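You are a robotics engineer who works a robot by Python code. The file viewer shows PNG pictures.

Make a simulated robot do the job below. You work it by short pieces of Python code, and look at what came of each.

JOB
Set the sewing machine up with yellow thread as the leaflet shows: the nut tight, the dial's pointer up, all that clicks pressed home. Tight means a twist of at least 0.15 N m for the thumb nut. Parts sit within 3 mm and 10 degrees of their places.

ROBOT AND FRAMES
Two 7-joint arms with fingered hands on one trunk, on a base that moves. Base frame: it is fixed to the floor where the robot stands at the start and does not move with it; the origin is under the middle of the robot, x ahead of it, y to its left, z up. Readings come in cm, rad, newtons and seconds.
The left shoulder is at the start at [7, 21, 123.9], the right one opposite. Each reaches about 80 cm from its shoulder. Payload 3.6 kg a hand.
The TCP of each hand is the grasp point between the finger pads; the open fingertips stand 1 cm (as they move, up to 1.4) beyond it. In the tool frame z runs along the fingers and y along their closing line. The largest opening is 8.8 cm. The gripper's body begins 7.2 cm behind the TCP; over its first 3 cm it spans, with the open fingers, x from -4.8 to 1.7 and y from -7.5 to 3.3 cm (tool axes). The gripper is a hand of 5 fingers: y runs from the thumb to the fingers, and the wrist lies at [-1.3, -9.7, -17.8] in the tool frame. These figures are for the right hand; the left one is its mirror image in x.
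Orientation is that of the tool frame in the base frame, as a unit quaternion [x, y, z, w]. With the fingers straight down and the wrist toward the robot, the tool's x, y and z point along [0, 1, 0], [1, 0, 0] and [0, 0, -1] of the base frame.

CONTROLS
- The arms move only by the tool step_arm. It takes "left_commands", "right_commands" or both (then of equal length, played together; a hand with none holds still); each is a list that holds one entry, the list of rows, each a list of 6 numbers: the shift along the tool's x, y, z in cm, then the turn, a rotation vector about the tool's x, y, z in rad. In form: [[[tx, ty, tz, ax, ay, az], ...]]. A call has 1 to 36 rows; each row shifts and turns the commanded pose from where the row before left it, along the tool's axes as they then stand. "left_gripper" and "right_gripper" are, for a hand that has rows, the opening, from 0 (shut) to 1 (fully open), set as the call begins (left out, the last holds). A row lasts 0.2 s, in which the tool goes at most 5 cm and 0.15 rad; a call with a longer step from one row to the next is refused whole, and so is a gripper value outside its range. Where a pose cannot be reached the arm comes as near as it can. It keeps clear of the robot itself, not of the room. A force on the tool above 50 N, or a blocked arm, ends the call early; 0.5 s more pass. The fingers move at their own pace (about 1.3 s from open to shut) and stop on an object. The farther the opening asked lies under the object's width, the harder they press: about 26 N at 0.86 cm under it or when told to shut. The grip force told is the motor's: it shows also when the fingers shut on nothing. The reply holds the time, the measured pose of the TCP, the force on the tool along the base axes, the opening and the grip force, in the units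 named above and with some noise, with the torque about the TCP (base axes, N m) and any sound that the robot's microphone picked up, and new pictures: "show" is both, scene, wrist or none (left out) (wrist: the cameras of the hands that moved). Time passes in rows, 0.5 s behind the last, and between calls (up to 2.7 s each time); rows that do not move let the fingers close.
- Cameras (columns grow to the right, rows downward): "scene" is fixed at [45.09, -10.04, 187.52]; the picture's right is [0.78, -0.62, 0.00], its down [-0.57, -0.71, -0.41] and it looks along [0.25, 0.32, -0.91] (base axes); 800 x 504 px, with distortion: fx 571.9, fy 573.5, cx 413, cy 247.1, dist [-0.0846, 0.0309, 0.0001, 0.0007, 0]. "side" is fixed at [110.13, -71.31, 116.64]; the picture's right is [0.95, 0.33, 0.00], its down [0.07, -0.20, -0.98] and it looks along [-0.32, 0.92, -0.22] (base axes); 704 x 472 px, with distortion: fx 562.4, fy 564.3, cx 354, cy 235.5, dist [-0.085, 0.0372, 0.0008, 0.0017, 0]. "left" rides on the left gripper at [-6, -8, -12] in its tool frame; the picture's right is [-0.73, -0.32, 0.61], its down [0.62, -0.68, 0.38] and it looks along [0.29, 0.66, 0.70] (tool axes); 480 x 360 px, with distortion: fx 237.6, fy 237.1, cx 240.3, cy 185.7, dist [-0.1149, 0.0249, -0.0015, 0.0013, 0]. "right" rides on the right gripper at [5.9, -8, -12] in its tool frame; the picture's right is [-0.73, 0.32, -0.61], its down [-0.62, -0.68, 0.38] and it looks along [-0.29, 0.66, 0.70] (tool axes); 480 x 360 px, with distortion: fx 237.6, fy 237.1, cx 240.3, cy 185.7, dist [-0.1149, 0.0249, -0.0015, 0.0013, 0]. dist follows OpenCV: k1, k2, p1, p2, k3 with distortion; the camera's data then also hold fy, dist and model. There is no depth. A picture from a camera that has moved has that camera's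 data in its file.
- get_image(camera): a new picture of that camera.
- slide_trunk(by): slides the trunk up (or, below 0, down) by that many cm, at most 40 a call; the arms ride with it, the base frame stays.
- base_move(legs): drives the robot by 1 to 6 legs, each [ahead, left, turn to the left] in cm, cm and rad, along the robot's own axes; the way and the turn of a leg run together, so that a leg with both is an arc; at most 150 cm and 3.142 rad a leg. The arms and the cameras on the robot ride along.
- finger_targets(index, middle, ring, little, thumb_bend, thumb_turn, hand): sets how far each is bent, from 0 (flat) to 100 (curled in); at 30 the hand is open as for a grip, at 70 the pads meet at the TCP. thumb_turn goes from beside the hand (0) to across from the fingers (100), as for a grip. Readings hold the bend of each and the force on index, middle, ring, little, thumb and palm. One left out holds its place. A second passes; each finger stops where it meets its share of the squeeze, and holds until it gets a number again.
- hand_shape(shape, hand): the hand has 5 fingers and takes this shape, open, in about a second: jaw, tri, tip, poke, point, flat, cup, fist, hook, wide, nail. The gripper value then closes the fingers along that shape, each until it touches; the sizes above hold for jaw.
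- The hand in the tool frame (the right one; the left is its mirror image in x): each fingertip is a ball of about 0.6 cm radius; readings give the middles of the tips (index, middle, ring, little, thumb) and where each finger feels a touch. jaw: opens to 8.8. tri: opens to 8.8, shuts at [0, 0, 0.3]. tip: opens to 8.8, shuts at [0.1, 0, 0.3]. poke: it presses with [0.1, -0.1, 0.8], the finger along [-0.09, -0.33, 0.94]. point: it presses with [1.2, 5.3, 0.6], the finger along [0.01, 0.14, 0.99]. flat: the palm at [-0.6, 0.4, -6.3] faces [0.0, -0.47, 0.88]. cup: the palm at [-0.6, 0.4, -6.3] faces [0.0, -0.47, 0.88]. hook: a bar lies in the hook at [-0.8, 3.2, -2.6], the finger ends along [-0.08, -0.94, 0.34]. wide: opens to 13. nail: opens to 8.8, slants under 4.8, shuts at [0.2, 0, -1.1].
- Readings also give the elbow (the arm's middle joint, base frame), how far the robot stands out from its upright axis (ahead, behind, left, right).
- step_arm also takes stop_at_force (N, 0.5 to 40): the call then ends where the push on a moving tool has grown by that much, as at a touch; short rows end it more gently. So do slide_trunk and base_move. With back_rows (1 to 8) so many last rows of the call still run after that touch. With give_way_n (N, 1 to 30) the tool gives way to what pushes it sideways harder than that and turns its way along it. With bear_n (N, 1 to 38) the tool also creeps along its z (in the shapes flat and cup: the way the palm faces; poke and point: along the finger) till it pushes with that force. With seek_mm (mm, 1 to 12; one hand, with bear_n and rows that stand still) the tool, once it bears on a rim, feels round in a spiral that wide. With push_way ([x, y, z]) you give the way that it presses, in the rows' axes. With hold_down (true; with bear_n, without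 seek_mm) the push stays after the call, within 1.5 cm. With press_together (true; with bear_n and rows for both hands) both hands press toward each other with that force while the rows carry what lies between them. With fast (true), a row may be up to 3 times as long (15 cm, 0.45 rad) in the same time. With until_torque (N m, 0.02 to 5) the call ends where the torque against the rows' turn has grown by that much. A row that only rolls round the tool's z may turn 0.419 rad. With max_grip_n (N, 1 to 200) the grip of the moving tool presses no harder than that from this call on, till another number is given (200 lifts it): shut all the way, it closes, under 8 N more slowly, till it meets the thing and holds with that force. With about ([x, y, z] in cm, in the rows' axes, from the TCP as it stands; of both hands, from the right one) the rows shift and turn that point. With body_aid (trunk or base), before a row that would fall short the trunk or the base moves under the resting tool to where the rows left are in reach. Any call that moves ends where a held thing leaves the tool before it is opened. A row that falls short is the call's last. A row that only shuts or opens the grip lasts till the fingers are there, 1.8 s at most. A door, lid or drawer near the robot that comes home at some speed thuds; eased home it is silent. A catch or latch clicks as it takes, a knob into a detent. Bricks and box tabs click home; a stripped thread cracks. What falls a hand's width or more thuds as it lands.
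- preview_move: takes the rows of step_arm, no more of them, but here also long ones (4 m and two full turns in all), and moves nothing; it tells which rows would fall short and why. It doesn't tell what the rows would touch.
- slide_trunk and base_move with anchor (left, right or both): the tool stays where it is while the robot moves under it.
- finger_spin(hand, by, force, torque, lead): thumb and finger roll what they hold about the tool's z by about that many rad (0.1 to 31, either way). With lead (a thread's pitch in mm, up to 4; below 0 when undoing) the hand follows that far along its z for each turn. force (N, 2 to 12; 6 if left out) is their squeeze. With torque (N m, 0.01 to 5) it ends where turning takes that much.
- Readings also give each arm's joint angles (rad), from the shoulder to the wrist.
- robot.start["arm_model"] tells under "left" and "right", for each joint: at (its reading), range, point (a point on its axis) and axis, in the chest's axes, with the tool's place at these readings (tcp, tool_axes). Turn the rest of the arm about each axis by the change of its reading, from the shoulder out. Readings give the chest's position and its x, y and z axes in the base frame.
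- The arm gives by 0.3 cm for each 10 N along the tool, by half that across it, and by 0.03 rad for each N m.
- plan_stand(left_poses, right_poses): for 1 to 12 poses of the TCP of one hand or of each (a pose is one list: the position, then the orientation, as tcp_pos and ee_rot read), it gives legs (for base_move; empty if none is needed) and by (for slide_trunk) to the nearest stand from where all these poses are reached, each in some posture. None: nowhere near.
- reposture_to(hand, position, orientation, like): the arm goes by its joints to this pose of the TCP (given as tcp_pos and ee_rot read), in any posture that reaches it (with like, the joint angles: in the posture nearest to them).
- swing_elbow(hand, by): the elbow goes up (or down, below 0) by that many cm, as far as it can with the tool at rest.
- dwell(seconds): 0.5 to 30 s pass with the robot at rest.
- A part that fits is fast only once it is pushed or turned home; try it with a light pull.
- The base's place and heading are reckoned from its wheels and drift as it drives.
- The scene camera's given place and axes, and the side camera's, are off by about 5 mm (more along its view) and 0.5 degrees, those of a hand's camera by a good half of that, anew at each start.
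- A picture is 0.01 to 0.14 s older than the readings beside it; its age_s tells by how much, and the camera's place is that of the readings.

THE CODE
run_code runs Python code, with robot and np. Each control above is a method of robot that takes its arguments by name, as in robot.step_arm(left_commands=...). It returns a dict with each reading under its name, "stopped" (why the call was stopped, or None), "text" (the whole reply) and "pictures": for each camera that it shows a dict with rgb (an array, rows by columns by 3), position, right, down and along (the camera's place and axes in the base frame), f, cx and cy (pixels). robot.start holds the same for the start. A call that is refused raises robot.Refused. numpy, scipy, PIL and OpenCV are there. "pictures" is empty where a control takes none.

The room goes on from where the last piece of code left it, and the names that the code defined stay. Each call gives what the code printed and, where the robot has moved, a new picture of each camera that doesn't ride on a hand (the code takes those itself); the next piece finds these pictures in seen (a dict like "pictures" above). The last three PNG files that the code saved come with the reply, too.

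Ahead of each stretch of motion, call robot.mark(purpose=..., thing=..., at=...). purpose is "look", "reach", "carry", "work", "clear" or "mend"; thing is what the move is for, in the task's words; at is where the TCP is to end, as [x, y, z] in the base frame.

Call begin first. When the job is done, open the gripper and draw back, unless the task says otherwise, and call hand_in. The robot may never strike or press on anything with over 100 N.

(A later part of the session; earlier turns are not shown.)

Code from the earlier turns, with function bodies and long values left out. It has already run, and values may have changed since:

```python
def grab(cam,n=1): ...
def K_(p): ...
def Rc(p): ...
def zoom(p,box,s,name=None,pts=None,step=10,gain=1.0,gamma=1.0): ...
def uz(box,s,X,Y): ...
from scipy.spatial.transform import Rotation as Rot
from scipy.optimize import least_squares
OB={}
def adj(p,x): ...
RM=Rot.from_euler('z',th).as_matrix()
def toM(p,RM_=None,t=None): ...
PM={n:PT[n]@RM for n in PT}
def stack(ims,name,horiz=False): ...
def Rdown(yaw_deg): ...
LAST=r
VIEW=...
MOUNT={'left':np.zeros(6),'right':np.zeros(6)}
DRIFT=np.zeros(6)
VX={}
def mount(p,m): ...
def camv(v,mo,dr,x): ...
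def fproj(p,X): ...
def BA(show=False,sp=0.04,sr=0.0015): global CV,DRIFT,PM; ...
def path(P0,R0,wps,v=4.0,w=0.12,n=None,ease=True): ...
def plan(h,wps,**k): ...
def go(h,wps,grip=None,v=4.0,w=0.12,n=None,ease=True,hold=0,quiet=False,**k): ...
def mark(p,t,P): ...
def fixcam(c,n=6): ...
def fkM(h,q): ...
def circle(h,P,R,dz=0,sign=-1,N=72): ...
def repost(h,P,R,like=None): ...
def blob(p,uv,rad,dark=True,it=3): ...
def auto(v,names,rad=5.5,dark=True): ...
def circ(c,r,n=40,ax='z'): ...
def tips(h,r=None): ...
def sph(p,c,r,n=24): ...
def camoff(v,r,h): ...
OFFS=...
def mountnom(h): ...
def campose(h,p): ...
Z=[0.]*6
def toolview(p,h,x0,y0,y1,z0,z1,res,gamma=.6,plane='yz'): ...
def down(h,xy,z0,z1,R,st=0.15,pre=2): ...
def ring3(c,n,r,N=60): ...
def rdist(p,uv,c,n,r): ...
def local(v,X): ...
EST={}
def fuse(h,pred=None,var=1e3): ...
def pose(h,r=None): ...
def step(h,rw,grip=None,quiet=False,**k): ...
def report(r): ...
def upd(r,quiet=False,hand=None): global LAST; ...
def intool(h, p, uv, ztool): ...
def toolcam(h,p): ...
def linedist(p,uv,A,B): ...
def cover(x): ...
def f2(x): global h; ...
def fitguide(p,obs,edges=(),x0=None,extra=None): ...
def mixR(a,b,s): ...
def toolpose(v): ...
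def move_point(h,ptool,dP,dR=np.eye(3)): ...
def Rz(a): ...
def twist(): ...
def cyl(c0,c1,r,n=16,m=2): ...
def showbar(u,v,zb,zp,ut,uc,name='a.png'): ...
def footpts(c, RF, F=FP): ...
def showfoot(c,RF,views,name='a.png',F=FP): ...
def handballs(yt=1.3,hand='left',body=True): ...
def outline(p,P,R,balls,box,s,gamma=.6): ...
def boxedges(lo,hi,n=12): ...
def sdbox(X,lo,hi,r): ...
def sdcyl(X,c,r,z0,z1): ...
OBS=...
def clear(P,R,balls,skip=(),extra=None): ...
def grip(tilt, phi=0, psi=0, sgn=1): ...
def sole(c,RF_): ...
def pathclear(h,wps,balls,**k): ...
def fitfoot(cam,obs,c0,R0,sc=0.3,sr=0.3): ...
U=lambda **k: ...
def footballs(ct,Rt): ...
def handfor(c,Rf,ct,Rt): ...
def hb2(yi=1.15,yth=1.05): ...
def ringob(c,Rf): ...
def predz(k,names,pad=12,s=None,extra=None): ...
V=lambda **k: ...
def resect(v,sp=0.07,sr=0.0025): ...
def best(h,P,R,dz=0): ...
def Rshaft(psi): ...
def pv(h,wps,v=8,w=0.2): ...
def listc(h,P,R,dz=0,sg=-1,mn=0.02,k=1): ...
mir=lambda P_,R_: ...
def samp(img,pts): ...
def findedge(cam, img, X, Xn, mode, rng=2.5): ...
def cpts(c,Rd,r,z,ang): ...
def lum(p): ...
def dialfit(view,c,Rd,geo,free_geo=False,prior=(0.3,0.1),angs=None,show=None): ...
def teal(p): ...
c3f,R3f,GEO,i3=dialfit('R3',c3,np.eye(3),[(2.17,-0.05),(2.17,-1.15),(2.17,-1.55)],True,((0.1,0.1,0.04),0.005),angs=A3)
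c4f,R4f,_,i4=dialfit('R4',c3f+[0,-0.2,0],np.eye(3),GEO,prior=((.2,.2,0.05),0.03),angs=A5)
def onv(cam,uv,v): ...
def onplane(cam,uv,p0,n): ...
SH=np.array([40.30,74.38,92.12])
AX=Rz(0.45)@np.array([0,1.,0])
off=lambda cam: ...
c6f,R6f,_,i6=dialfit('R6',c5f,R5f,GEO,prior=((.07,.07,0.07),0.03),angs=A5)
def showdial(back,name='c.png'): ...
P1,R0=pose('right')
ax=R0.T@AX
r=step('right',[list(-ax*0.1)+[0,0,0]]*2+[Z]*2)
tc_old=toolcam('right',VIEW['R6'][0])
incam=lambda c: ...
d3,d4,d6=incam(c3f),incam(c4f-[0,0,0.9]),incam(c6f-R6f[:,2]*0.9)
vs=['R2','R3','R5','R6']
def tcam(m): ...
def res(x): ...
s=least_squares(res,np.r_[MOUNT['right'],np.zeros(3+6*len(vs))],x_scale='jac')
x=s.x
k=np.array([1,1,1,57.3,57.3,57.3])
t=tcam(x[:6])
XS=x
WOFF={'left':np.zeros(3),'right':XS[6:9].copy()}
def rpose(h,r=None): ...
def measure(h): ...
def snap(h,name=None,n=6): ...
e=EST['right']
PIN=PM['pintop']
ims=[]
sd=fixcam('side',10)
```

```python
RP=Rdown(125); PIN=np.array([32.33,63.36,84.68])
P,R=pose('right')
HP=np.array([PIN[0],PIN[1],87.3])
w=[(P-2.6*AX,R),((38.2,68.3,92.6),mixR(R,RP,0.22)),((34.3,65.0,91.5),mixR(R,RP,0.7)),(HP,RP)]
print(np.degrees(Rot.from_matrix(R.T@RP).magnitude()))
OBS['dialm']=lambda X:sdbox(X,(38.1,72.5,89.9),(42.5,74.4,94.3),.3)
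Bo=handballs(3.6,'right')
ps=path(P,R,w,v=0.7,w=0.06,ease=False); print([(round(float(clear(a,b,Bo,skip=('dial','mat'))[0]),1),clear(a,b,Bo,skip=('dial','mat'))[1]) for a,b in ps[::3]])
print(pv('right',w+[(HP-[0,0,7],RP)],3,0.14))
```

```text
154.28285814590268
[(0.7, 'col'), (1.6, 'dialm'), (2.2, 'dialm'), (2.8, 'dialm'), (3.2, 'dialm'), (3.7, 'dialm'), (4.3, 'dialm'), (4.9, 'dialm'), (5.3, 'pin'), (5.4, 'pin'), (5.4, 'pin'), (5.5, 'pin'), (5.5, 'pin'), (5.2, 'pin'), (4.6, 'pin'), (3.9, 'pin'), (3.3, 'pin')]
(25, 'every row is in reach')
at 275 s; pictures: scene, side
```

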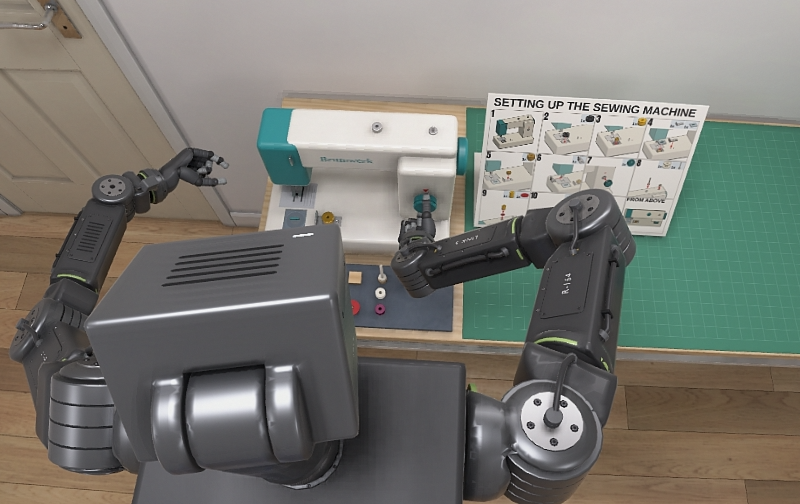

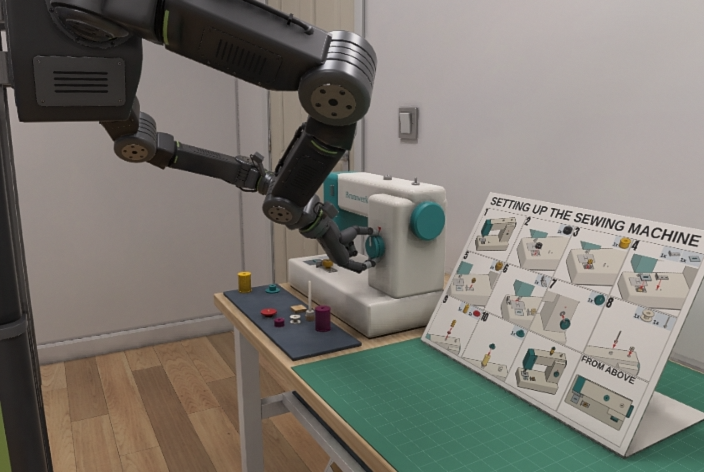

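```python
mark('clear','dial',P-3*AX)
r=step('right',[Z,Z]+plan('right',[(P-2.8*AX,R)],n=3),grip=0.66)
p=snap('right','R8',n=6)
zoom(p,(150,190,280,320),7,'b.png',step=10,gamma=.8)
showdial(SH-0.05*AX)
mark('reach','spool pin',HP)
r=go('right',w[1:],grip=0.26,v=3,w=0.14,hold=1)
p=snap('right','R9',n=8)
names=['dial','felt','pintop','wbob','pspool','pbob','matBR','tri']
zoom(p,(0,0,480,360),2.5,'a.png',step=20,pts=fproj(p,np.array([PM[n] for n in names])))
```

```text
right P [40.34 70.33 92.11] y [-0.038, -0.034, -0.999] z [-0.019, 0.999, -0.034] F [-1.03  0.56  0.3 ] M [ 0.04  0.02 -0.02] w 5.81 grip 0.1 ff [0.0, 0.0, 0.0, 0.1, 0.0, 0.0] q [1.22, 0.41, -2.2, 1.82, 0.02, -1.27, -0.99]
  t=277.3 stopped: None []
  meas-pred [-0.13 -0.11 -0.03]
right P [32.28 63.28 87.4 ] y [-0.578, 0.816, -0.002] z [0.005, 0.001, -1.0] F [-0.99  0.06  0.  ] M [ 0.01  0.02 -0.05] w 2.44 grip 0.0 ff [0.1, 0.0, 0.0, 0.0, 0.1, 0.1] q [0.52, 0.48, -1.19, 1.8, 0.3, -1.02, 0.62]
  t=282.2 stopped: None []
  meas-pred [-0.05 -0.08  0.1 ]
at 282 s; pictures: scene, side, b.png, c.png, a.png
```

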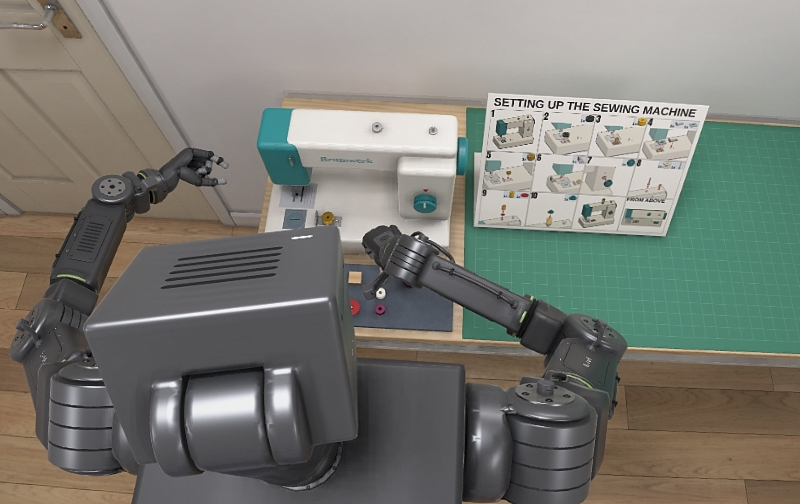

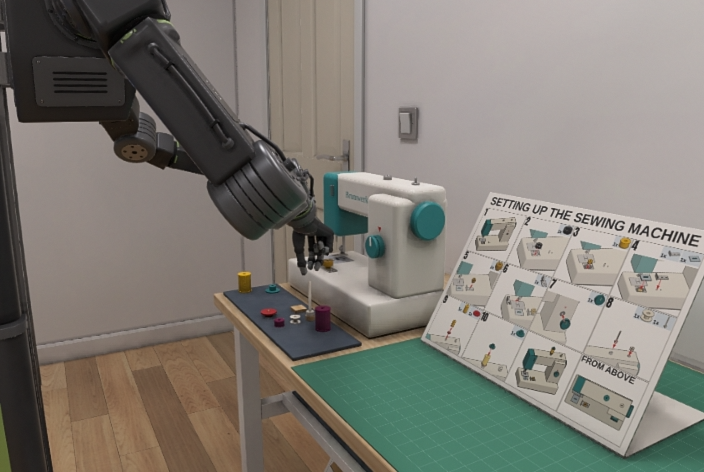

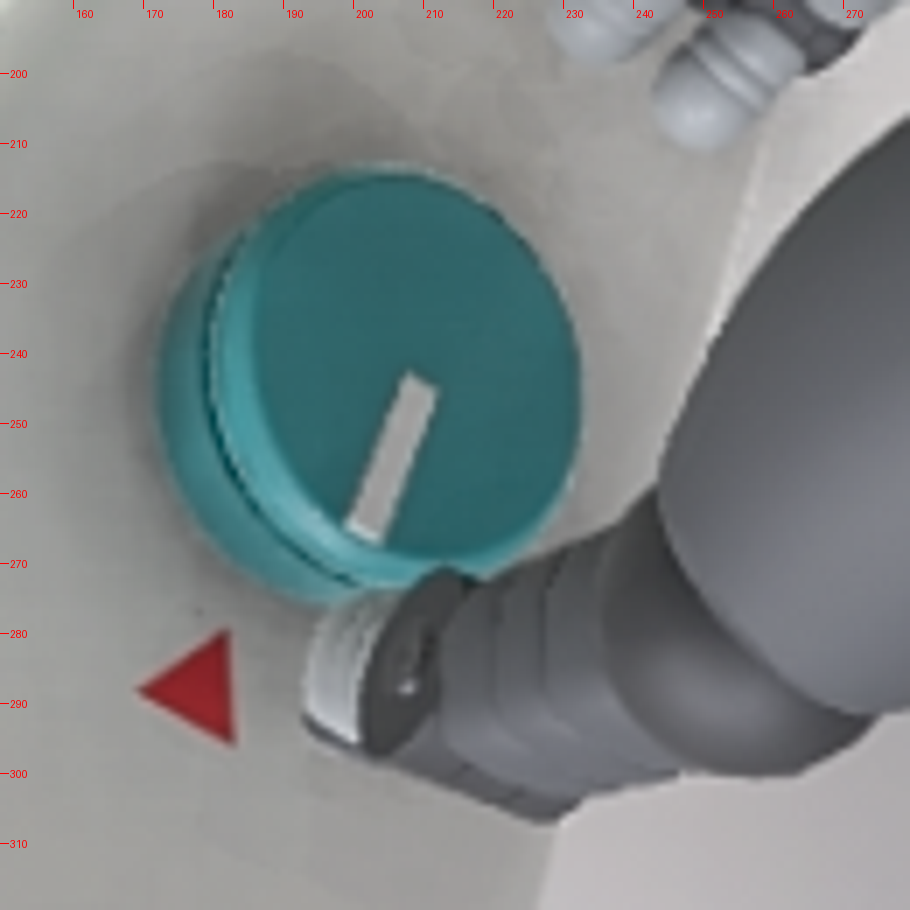

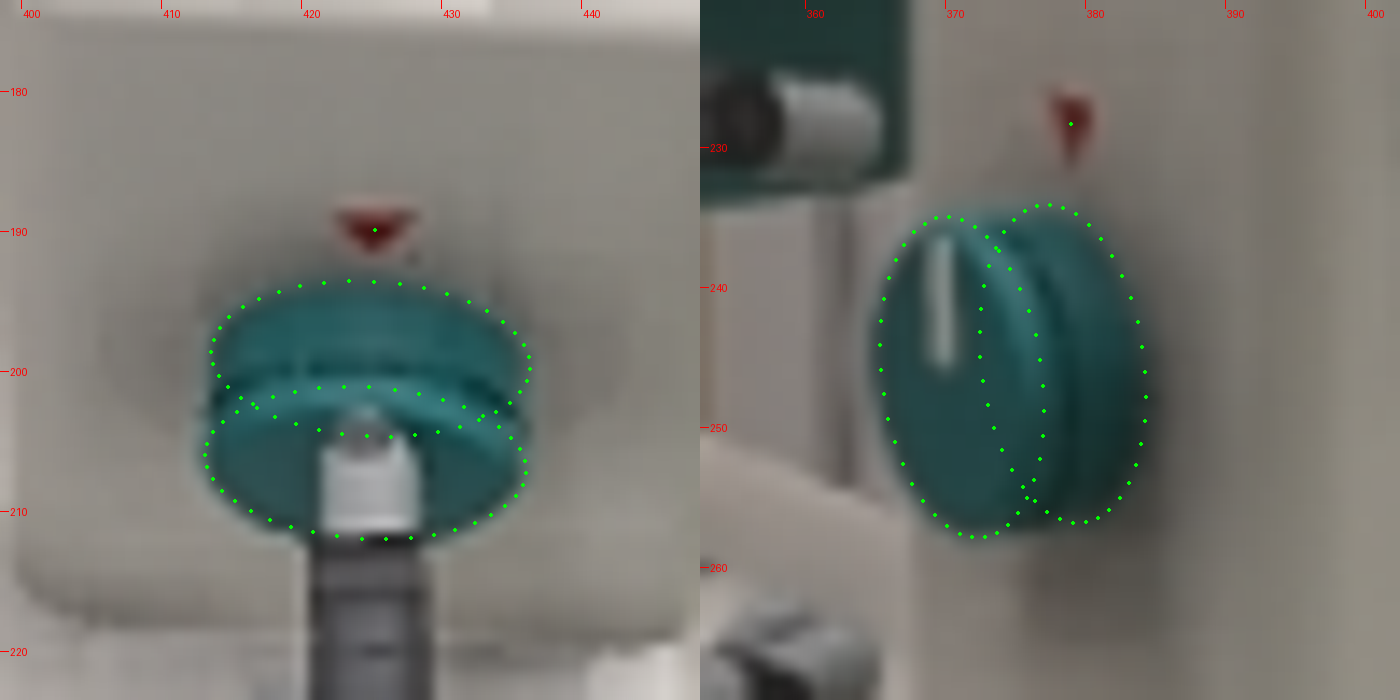

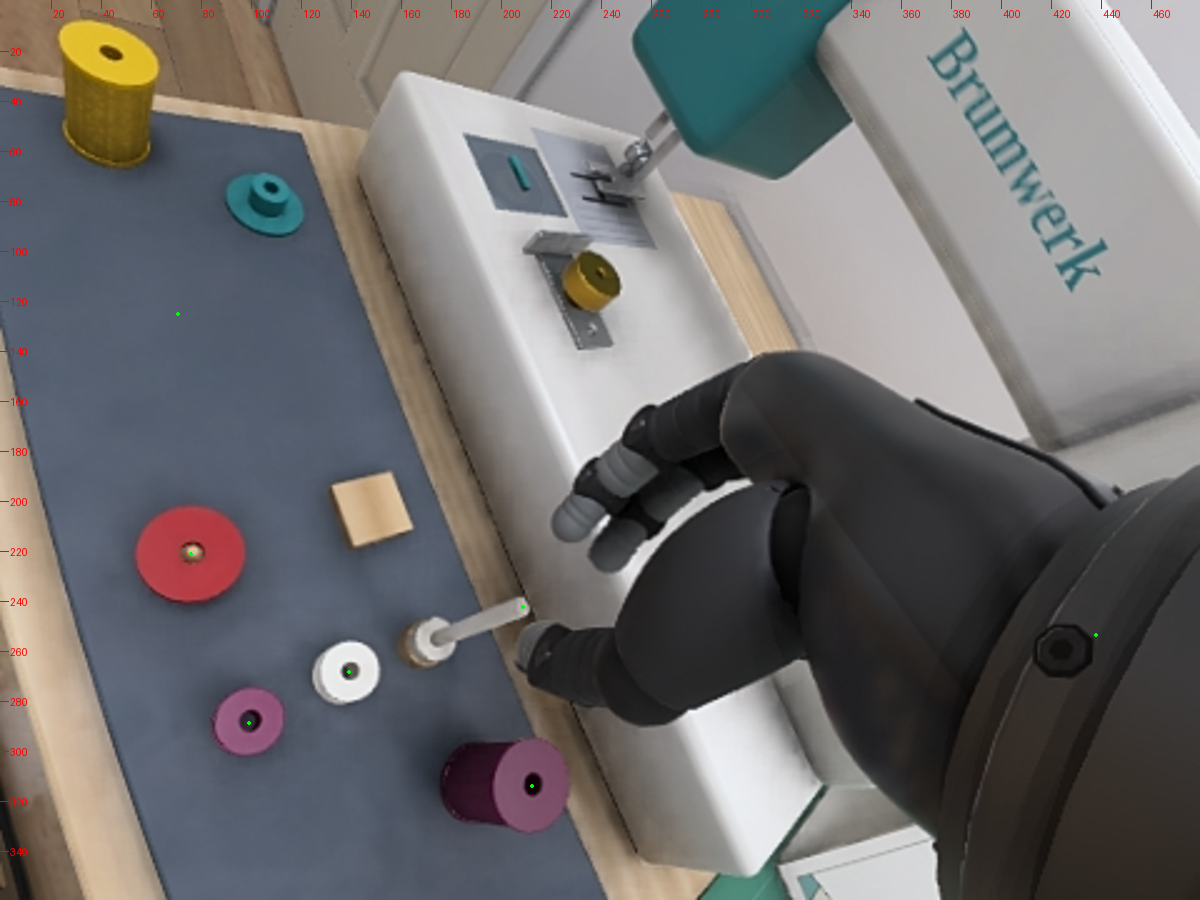

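```python
auto('R9',['cap','yspool','wbob','pspool','pbob'],rad=6)
resect('R9',sp=0.1)
b=(150,225,225,280)
pts_=np.r_[circ((PIN[0],PIN[1],78.4),0.82,16),circ((PIN[0],PIN[1],76.65),0.92,16),circ((PIN[0],PIN[1],84.45),0.3,10),circ((PIN[0],PIN[1],78.4),0.3,10)]
zoom(CV['R9'],b,14,'a.png',step=5,pts=fproj(CV['R9'],pts_),gamma=1.3)
print(toolpose('R9')[0],pose('right')[0])
zoom(CV['R9'],(45,190,165,310),8,'b.png',step=10)
```

```text
cap [-1.3  3.1] yspool [ 0.9 -0.5] wbob [ 0.3 -0.6] pspool [ 0.5 -0.5] pbob [ 0.5 -0.7] 
R9 [ 0.03 -0.06  0.    0.04  0.04 -0.03] rms 1.12 [('cap', [1.5, -3.1])]
[32.26 63.3  87.38] [32.28 63.28 87.4 ]
at 282 s; pictures: a.png, b.png
```

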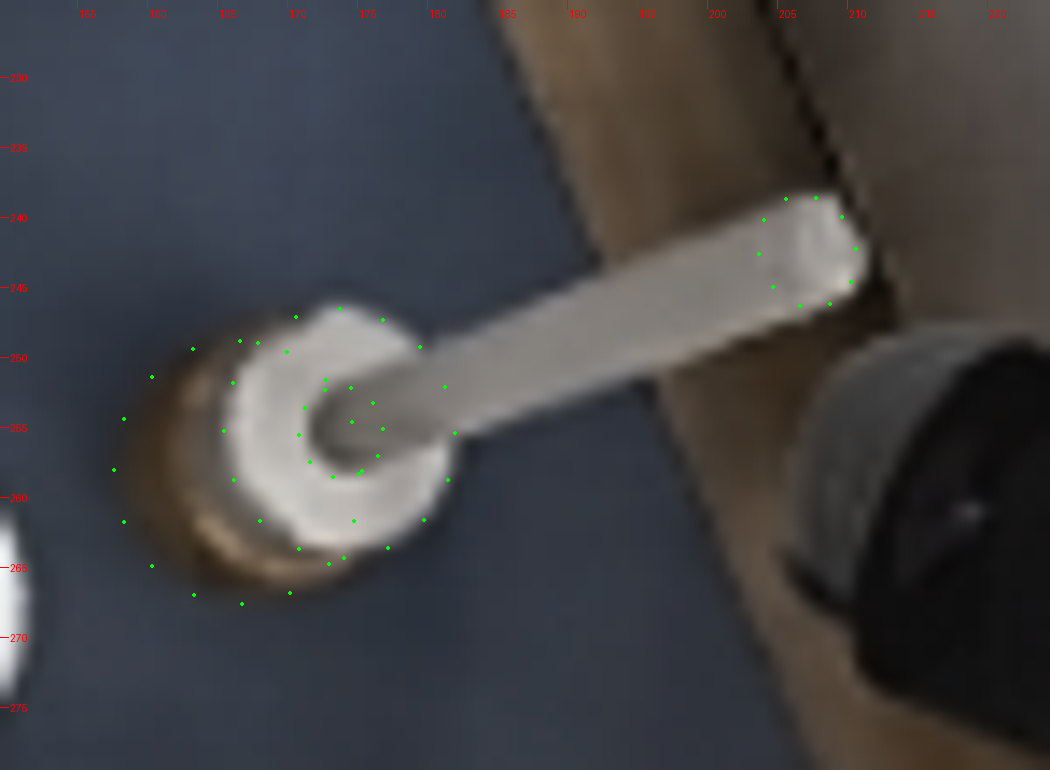

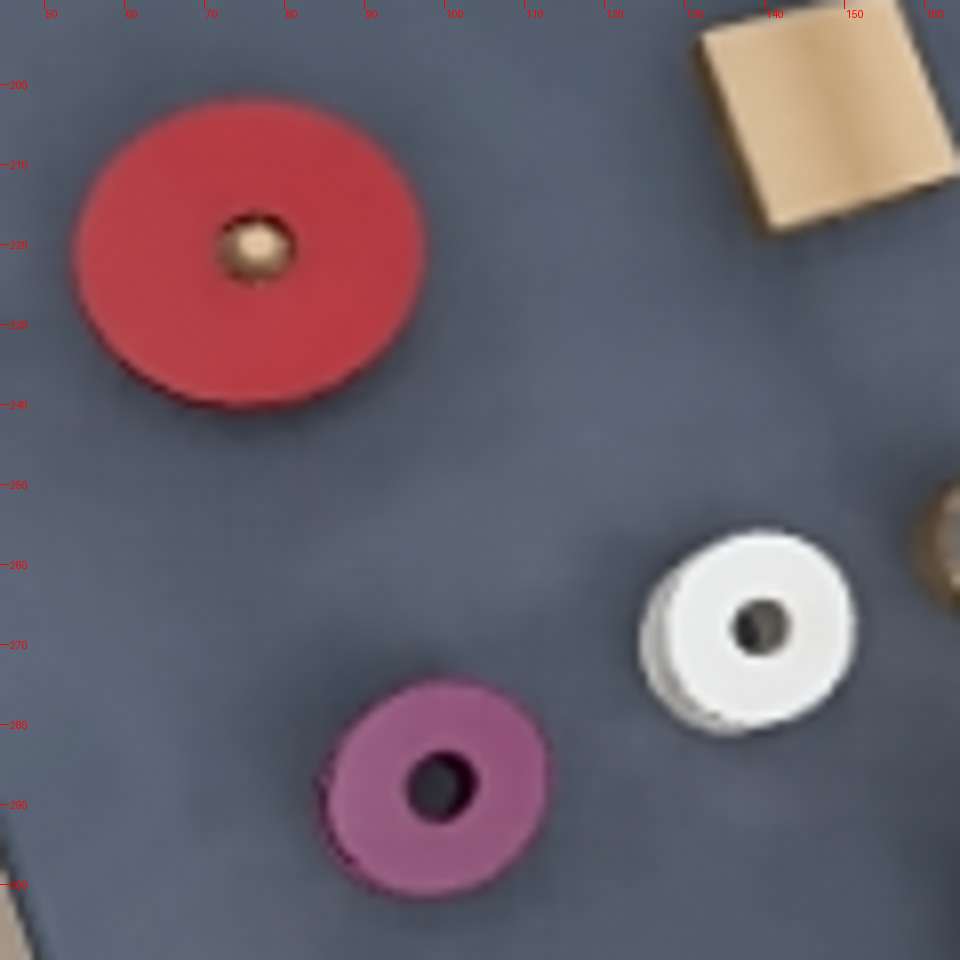

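```python
OB['cap'].pop('R9'); resect('R9',sp=0.1)
PIN=np.array([32.33,63.37,84.68])
d=pose('right')[0]-toolpose('R9')[0]
PGp=np.array([PIN[0],PIN[1],80.5])-RP@np.array([0,0.1,0])+d*0.5
print(clear(PGp,RP,handballs(1.8,'right'),skip=('pin',))[:2])
mark('reach','spool pin',PGp)
r=go('right',[(PGp+[0,0,4.5],RP),(PGp,RP)],v=1.6,hold=1)
p=snap('right','R10',n=8)
bP=(170,180,270,290)
zoom(p,bP,9,'a.png',step=10,pts=fproj(p,np.r_[pts_,circ((PIN[0],PIN[1],80.2),0.3,10)]))
print(tips('right')[[0,1,4]]-[PIN[0],PIN[1],0])
```

```text
R9 [ 0.02 -0.03 -0.03 -0.03 -0.03  0.05] rms 0.07 []
(np.float64(1.7767145240248943), 'wbob')
right P [32.41 63.29 80.53] y [-0.572, 0.821, 0.001] z [-0.001, 0.0, -1.0] F [-0.53  0.6  -0.2 ] M [ 0.01 -0.01  0.  ] w 2.44 grip 0.0 ff [0.0, 0.0, 0.0, 0.0, 0.0, 0.0] q [0.45, 0.42, -1.2, 1.58, 0.22, -0.82, 0.62]
  t=284.1 stopped: None []
  meas-pred [ 0.01  0.03 -0.01]
[[-1.46  0.91 80.16]
 [-0.31  1.71 80.24]
 [ 1.17 -1.64 80.37]]
at 284 s; pictures: scene, side, a.png
```

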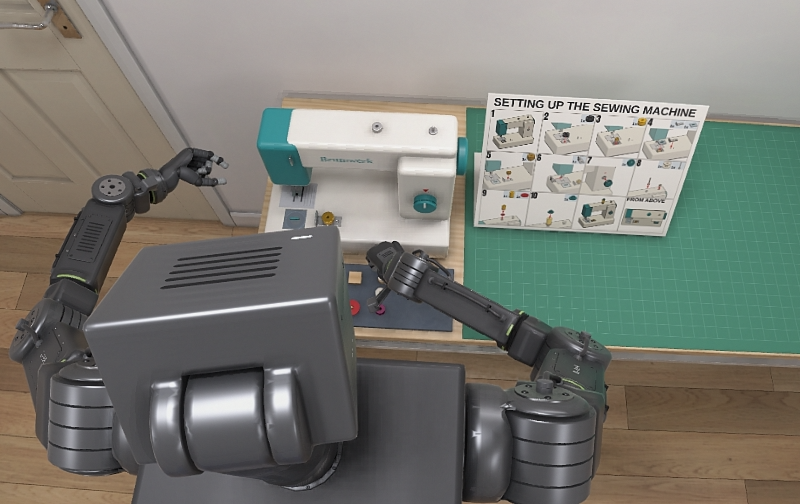

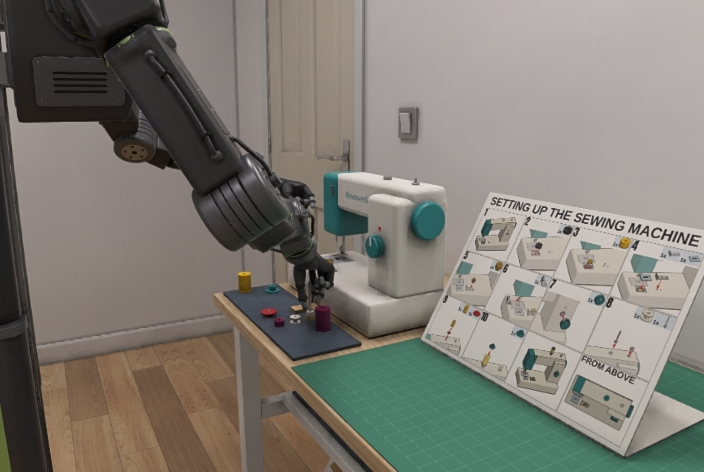

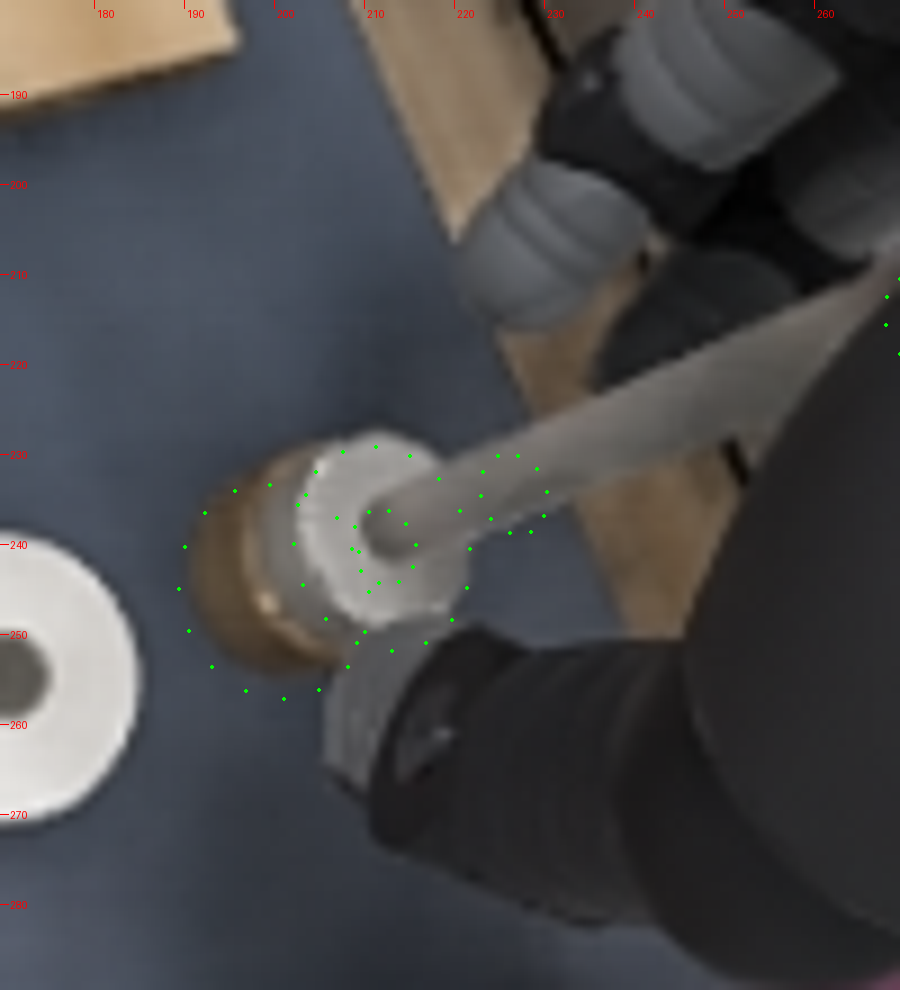

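```python
auto('R10',['wbob','pspool','pbob'],rad=7); resect('R10',sp=0.1)
Pt,Rtl=toolpose('R10'); print(Pt,pose('right')[0], Rtl.T@(np.array([PIN[0],PIN[1],80.2])-Pt))
print(intool('right',VIEW['R10'][0],uz(bP,9,386,528),Pt[2]-78.4))
```

```text
wbob [ 0.5 -2. ] pspool [ 0.2 -2.2] pbob [ 0.9 -2.6] 
R10 [ 0.09 -0.07 -0.01 -0.04 -0.05 -0.  ] rms 0.08 []
[32.39 63.31 80.48] [32.41 63.29 80.53] [0.02 0.09 0.28]
[0.04 0.09 2.08]
at 284 s; pictures: none, as the robot has not moved
```

```python
r=step('right',[Z],grip=0,max_grip_n=8)
p=snap('right','R11',n=8)
zoom(p,bP,9,'a.png',step=10,gamma=.8)
print(np.round(LAST['right_fingertips'],2)[[0,1,4]]); print([l for l in r['text'].split('\n') if 'right_touch' in l])
```

```text
right P [32.42 63.29 80.53] y [-0.571, 0.821, 0.001] z [-0.001, 0.0, -1.0] F [-0.11  0.43  0.  ] M [-0.01 -0.05 -0.03] w 0.01 grip 5.4 ff [1.4, 3.0, 0.0, 0.1, 2.5, 0.1] q [0.45, 0.42, -1.2, 1.58, 0.22, -0.82, 0.62]
  t=286.2 stopped: None []
  meas-pred [ 0.03 -0.    0.01]
[[ 0.69  0.18  0.17]
 [-0.72  0.25  0.16]
 [ 0.01 -0.08 -0.01]]
['right_touch: [[0.32, 1.09, -1.02], [-0.3, 0.84, -0.24], -, -, [0.13, 0.28, 0.14]]']
at 286 s; pictures: scene, side, a.png
```

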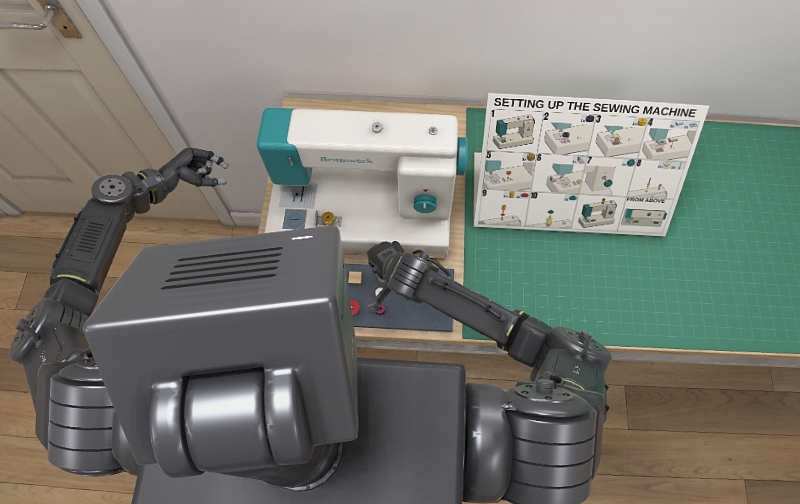

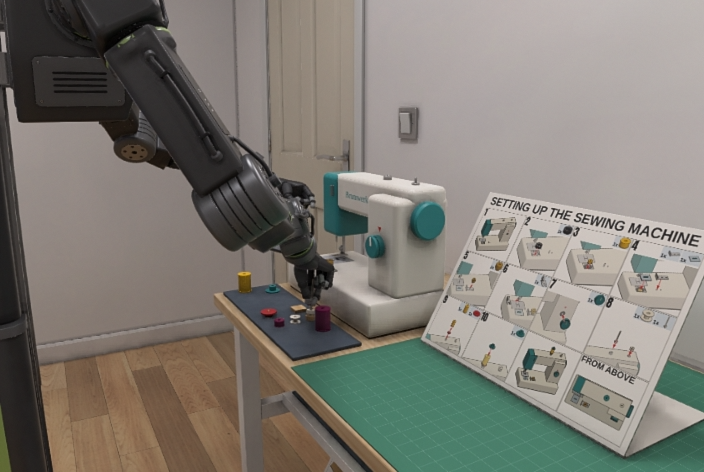

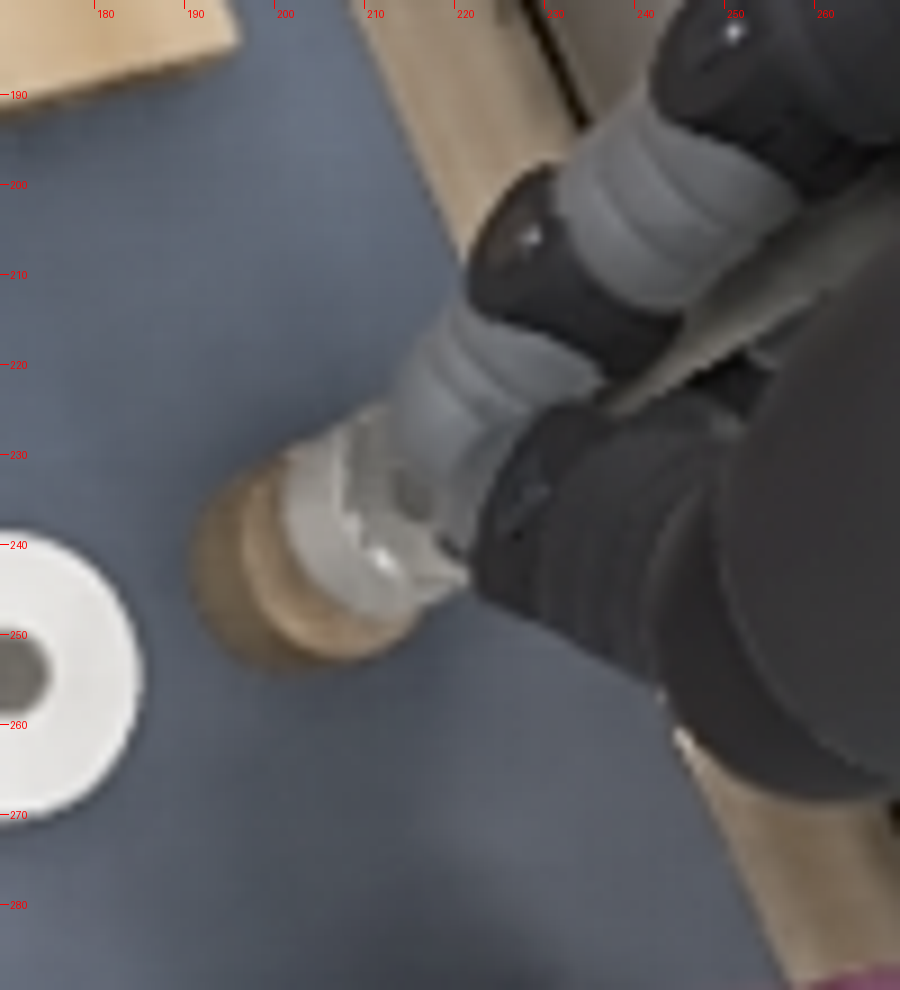

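```python
sd=fixcam('side',10); sc=fixcam('scene',6)
P,R=pose('right')
line=np.array([P+R@(np.array([0,0.1,2.95])+t*np.array([0,np.sin(np.radians(12)),-np.cos(np.radians(12))])) for t in np.linspace(0,7,15)])
b=(285,270,340,330)
stack([zoom(sd,b,14,step=10,gamma=.7),zoom(sd,b,14,step=10,gamma=.7,pts=fproj(sd,line))],'a.png',True)
zoom(p,(170,150,330,290),6,'b.png',step=10,gamma=.55,pts=fproj(p,line))
print(LAST['right_bend'])
```

```text
[71.0, 71.0, 99.0, 100.0, 74.0, 100.0]
at 286 s; pictures: a.png, b.png
```

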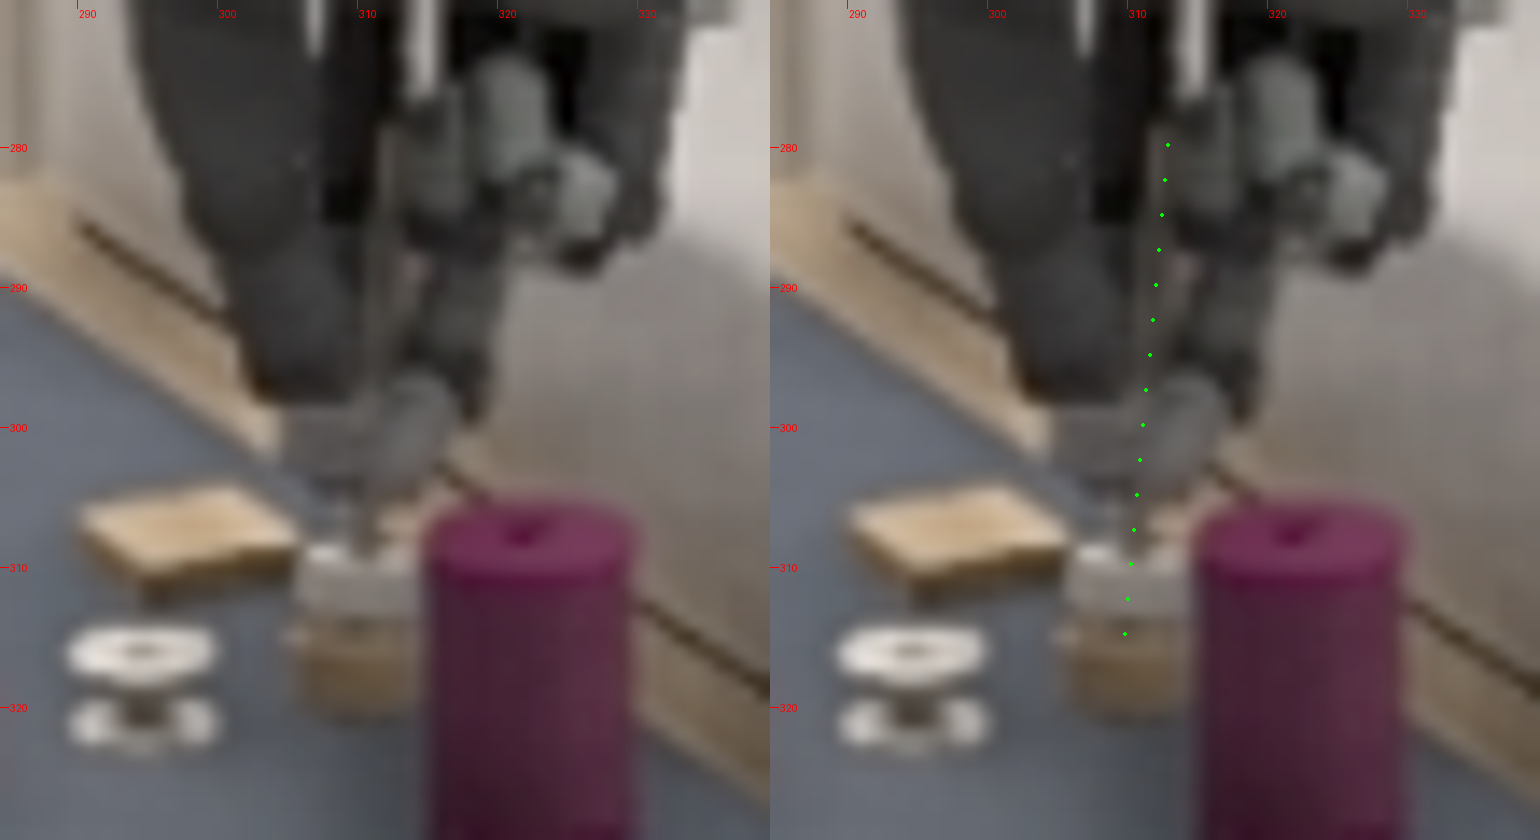

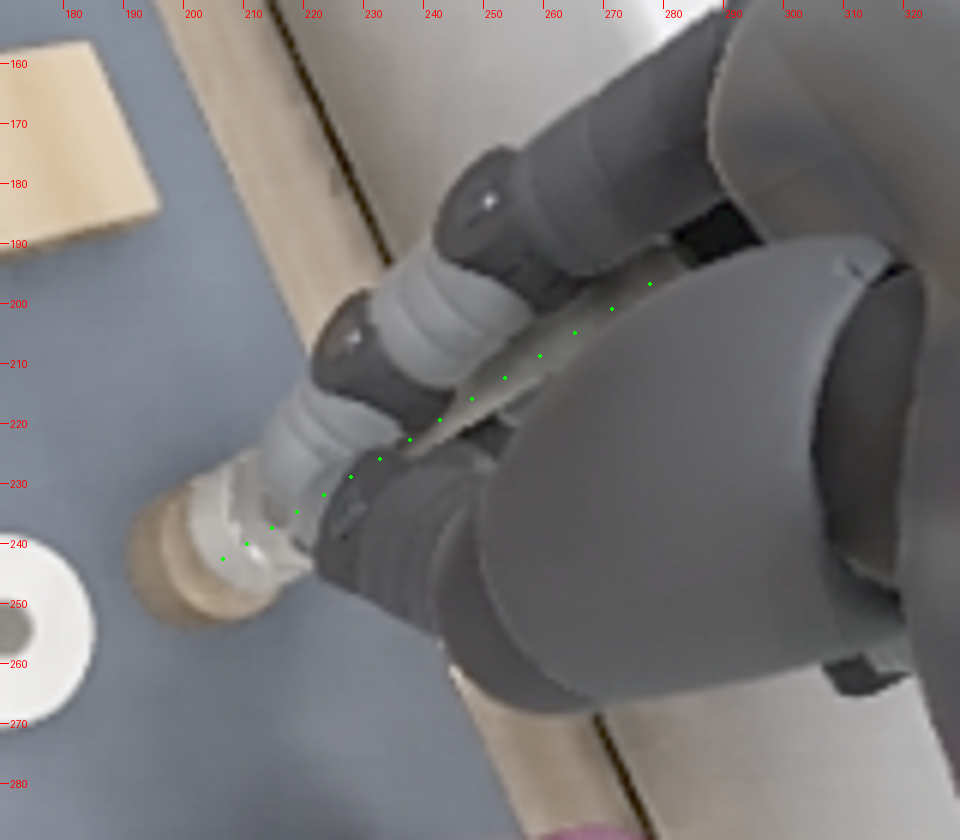

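```python
dv=np.array([0,np.sin(np.radians(8)),-np.cos(np.radians(8))])
mark('carry','spool pin',P+R@dv*2.4)
r=step('right',[list(dv*s)+[0,0,0] for s in (0.2,0.3,0.4,0.5,0.5,0.5)],stop_at_force=3)
p=snap('right','R12',n=8)
sd=fixcam('side',10); b=(285,260,340,325)
P,R=pose('right')
line=np.array([P+R@(np.array([0,0.1,2.95])+t*np.array([0,np.sin(np.radians(12)),-np.cos(np.radians(12))])) for t in np.linspace(0,7,15)])
zoom(sd,b,14,'a.png',step=10,gamma=.7,pts=fproj(sd,line))
zoom(p,(170,150,330,290),6,'b.png',step=10,gamma=.55,pts=fproj(p,line))
print(np.round(LAST['right_fingertips'],2)[[0,1,4]]); print([l for l in r['text'].split('\n') if 'right_touch' in l])
```

```text
right P [32.22 63.62 82.85] y [-0.571, 0.821, 0.001] z [-0.001, 0.001, -1.0] F [ 0.19 -0.37  0.4 ] M [ 0.01 -0.01 -0.01] w 0.01 grip 5.8 ff [2.9, 2.8, 0.0, 0.0, 0.1, 0.0] q [0.48, 0.44, -1.19, 1.65, 0.24, -0.89, 0.61]
  t=288.0 stopped: None []
  meas-pred [-0.03  0.14 -0.14]
[[ 0.6   0.25  0.21]
 [-0.72  0.25  0.19]
 [ 0.01 -0.08 -0.01]]
['right_touch: [[0.28, 0.47, -0.15], [-0.32, 0.82, -0.24], -, -, -]']
at 288 s; pictures: scene, side, a.png, b.png
```

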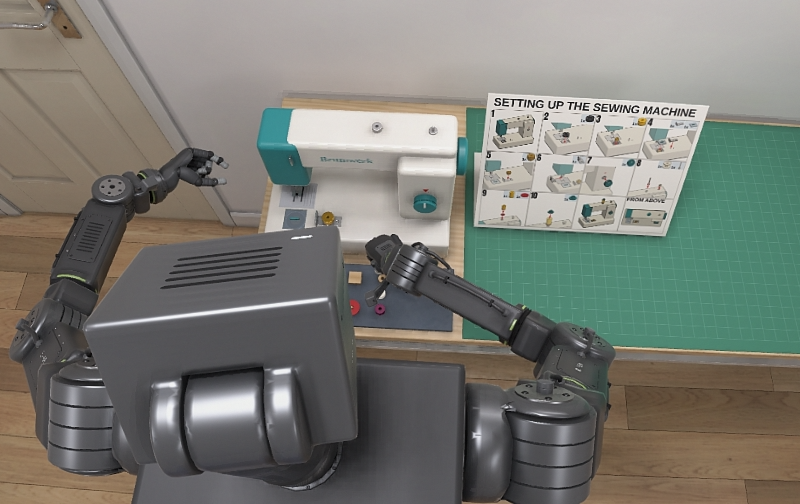

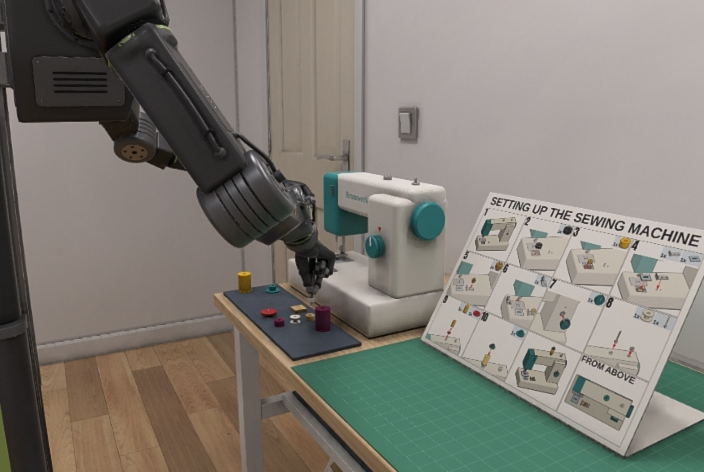

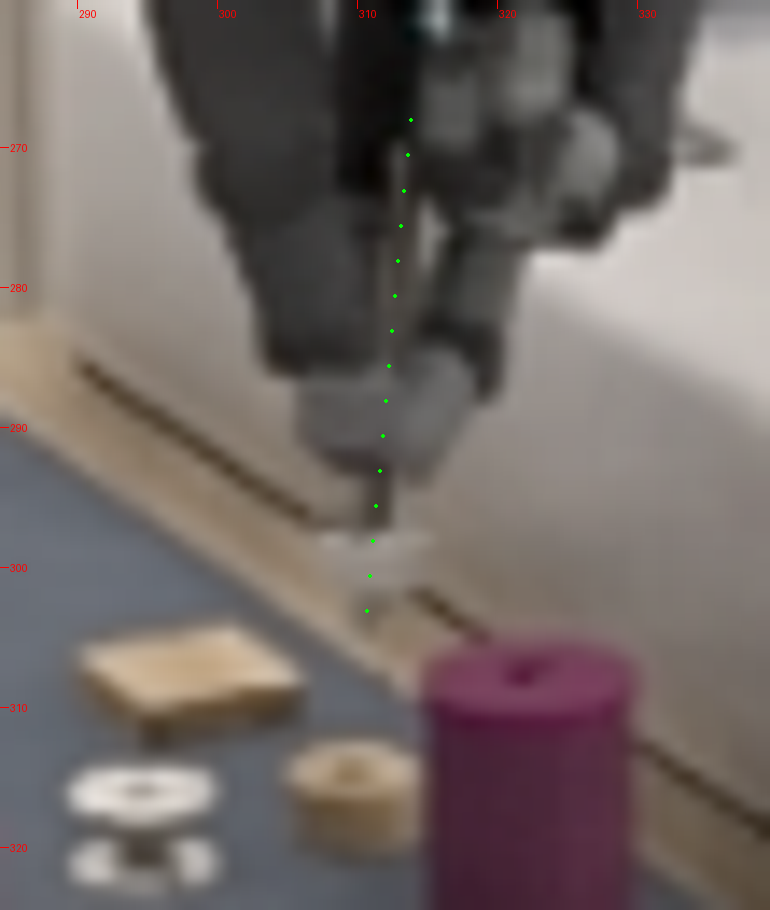

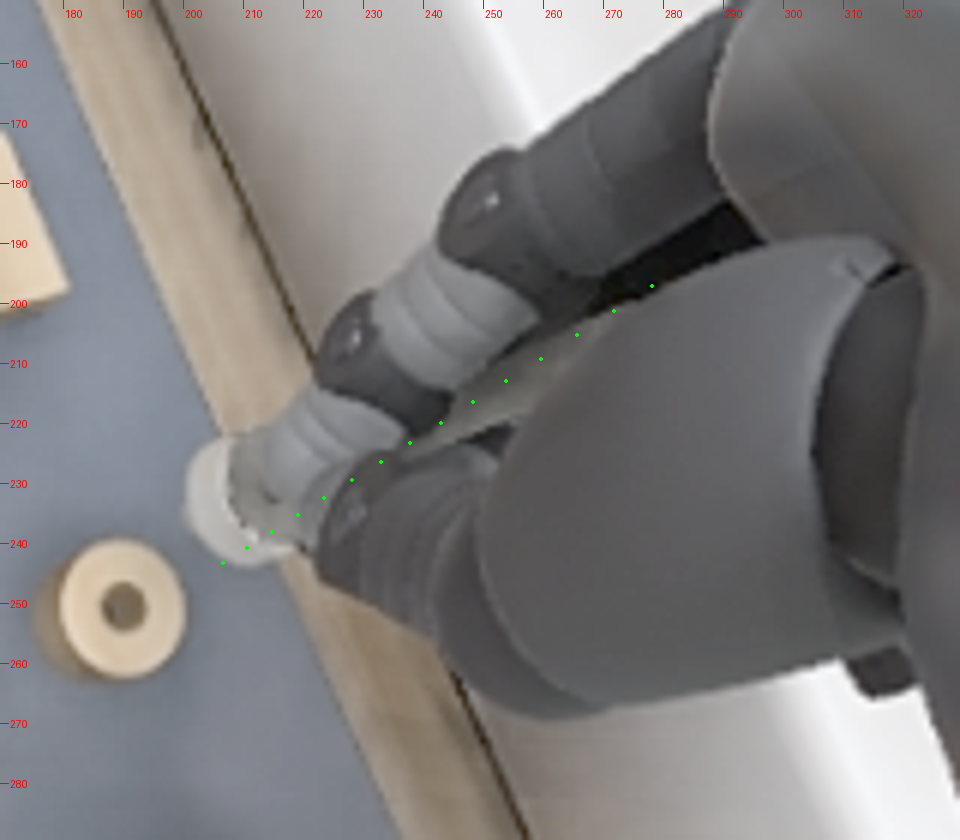

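```python
SK=PM['sock'].copy(); print(SK)
P,R=pose('right')
Hs=SK+[0,0,4.8]-RP@np.array([0,0.5,0])
w=[(P+[0,0.3,4],R),((31.9,65.5,96),RP),((31.5,71,106.5),RP),(Hs+[0,-3.5,0.9],RP),(Hs,RP)]
Bp=np.r_[handballs(0.7,'right'),np.array([[0,0.5,2.4,0.9],[0,0.5,3.3,0.35]])]
ps=path(P,R,w,v=1,w=0.06,ease=False); print([(round(float(clear(a,b,Bp,skip=('dial','mat','pin'))[0]),1),clear(a,b,Bp,skip=('dial','mat','pin'))[1]) for a,b in ps[::3]])
t=pv('right',w+[(Hs-[0,0,2],RP)],2.8,0.1); print(t)
if t[1].startswith('every'):
    mark('carry','spool pin',Hs)
    r=go('right',w,v=2.8,hold=1)
    p=snap('right','R13',n=10)
    zoom(p,(0,0,480,360),2.5,'a.png',step=20,pts=fproj(p,SK))
    sd=fixcam('side',10); b=(360,135,425,195)
    zoom(sd,b,14,'b.png',step=10,gamma=.9,pts=fproj(sd,SK))
    print(np.round(LAST['right_fingertips'],2)[[0,1,4]]); print([l for l in r['text'].split('\n') if 'right_touch' in l])
```

```text
[ 31.    82.   104.22]
[(3.5, 'wbob'), (3.9, 'bed'), (5.2, 'bed'), (5.7, 'col'), (5.4, 'col'), (5.1, 'col'), (5.5, 'col'), (5.8, 'col'), (5.3, 'col'), (4.1, 'arm'), (3.0, 'arm'), (2.6, 'arm'), (1.8, 'arm')]
(16, 'every row is in reach')
right P [ 31.68  71.01 106.41] y [-0.571, 0.821, 0.004] z [-0.002, 0.003, -1.0] F [ 0.71  0.1  -0.5 ] M [0.05 0.02 0.  ] w 0.01 grip 5.3 ff [0.2, 0.9, 0.1, 0.0, 0.0, 0.1] q [1.13, 0.51, -1.28, 1.88, 0.8, -1.23, 0.71]
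  t=290.9 stopped: stopped in row 13 (right hand): the held thing left the tool; the commanded pose is now the measured one []
  meas-pred [  0.39 -10.58  -2.61]
[[ 0.69  0.22  0.22]
 [-0.7   0.05  0.18]
 [-0.01  0.05  0.05]]
['right_touch: [-, [-0.35, 0.58, -0.09], -, -, -]']
at 291 s; pictures: scene, side, a.png, b.png
```

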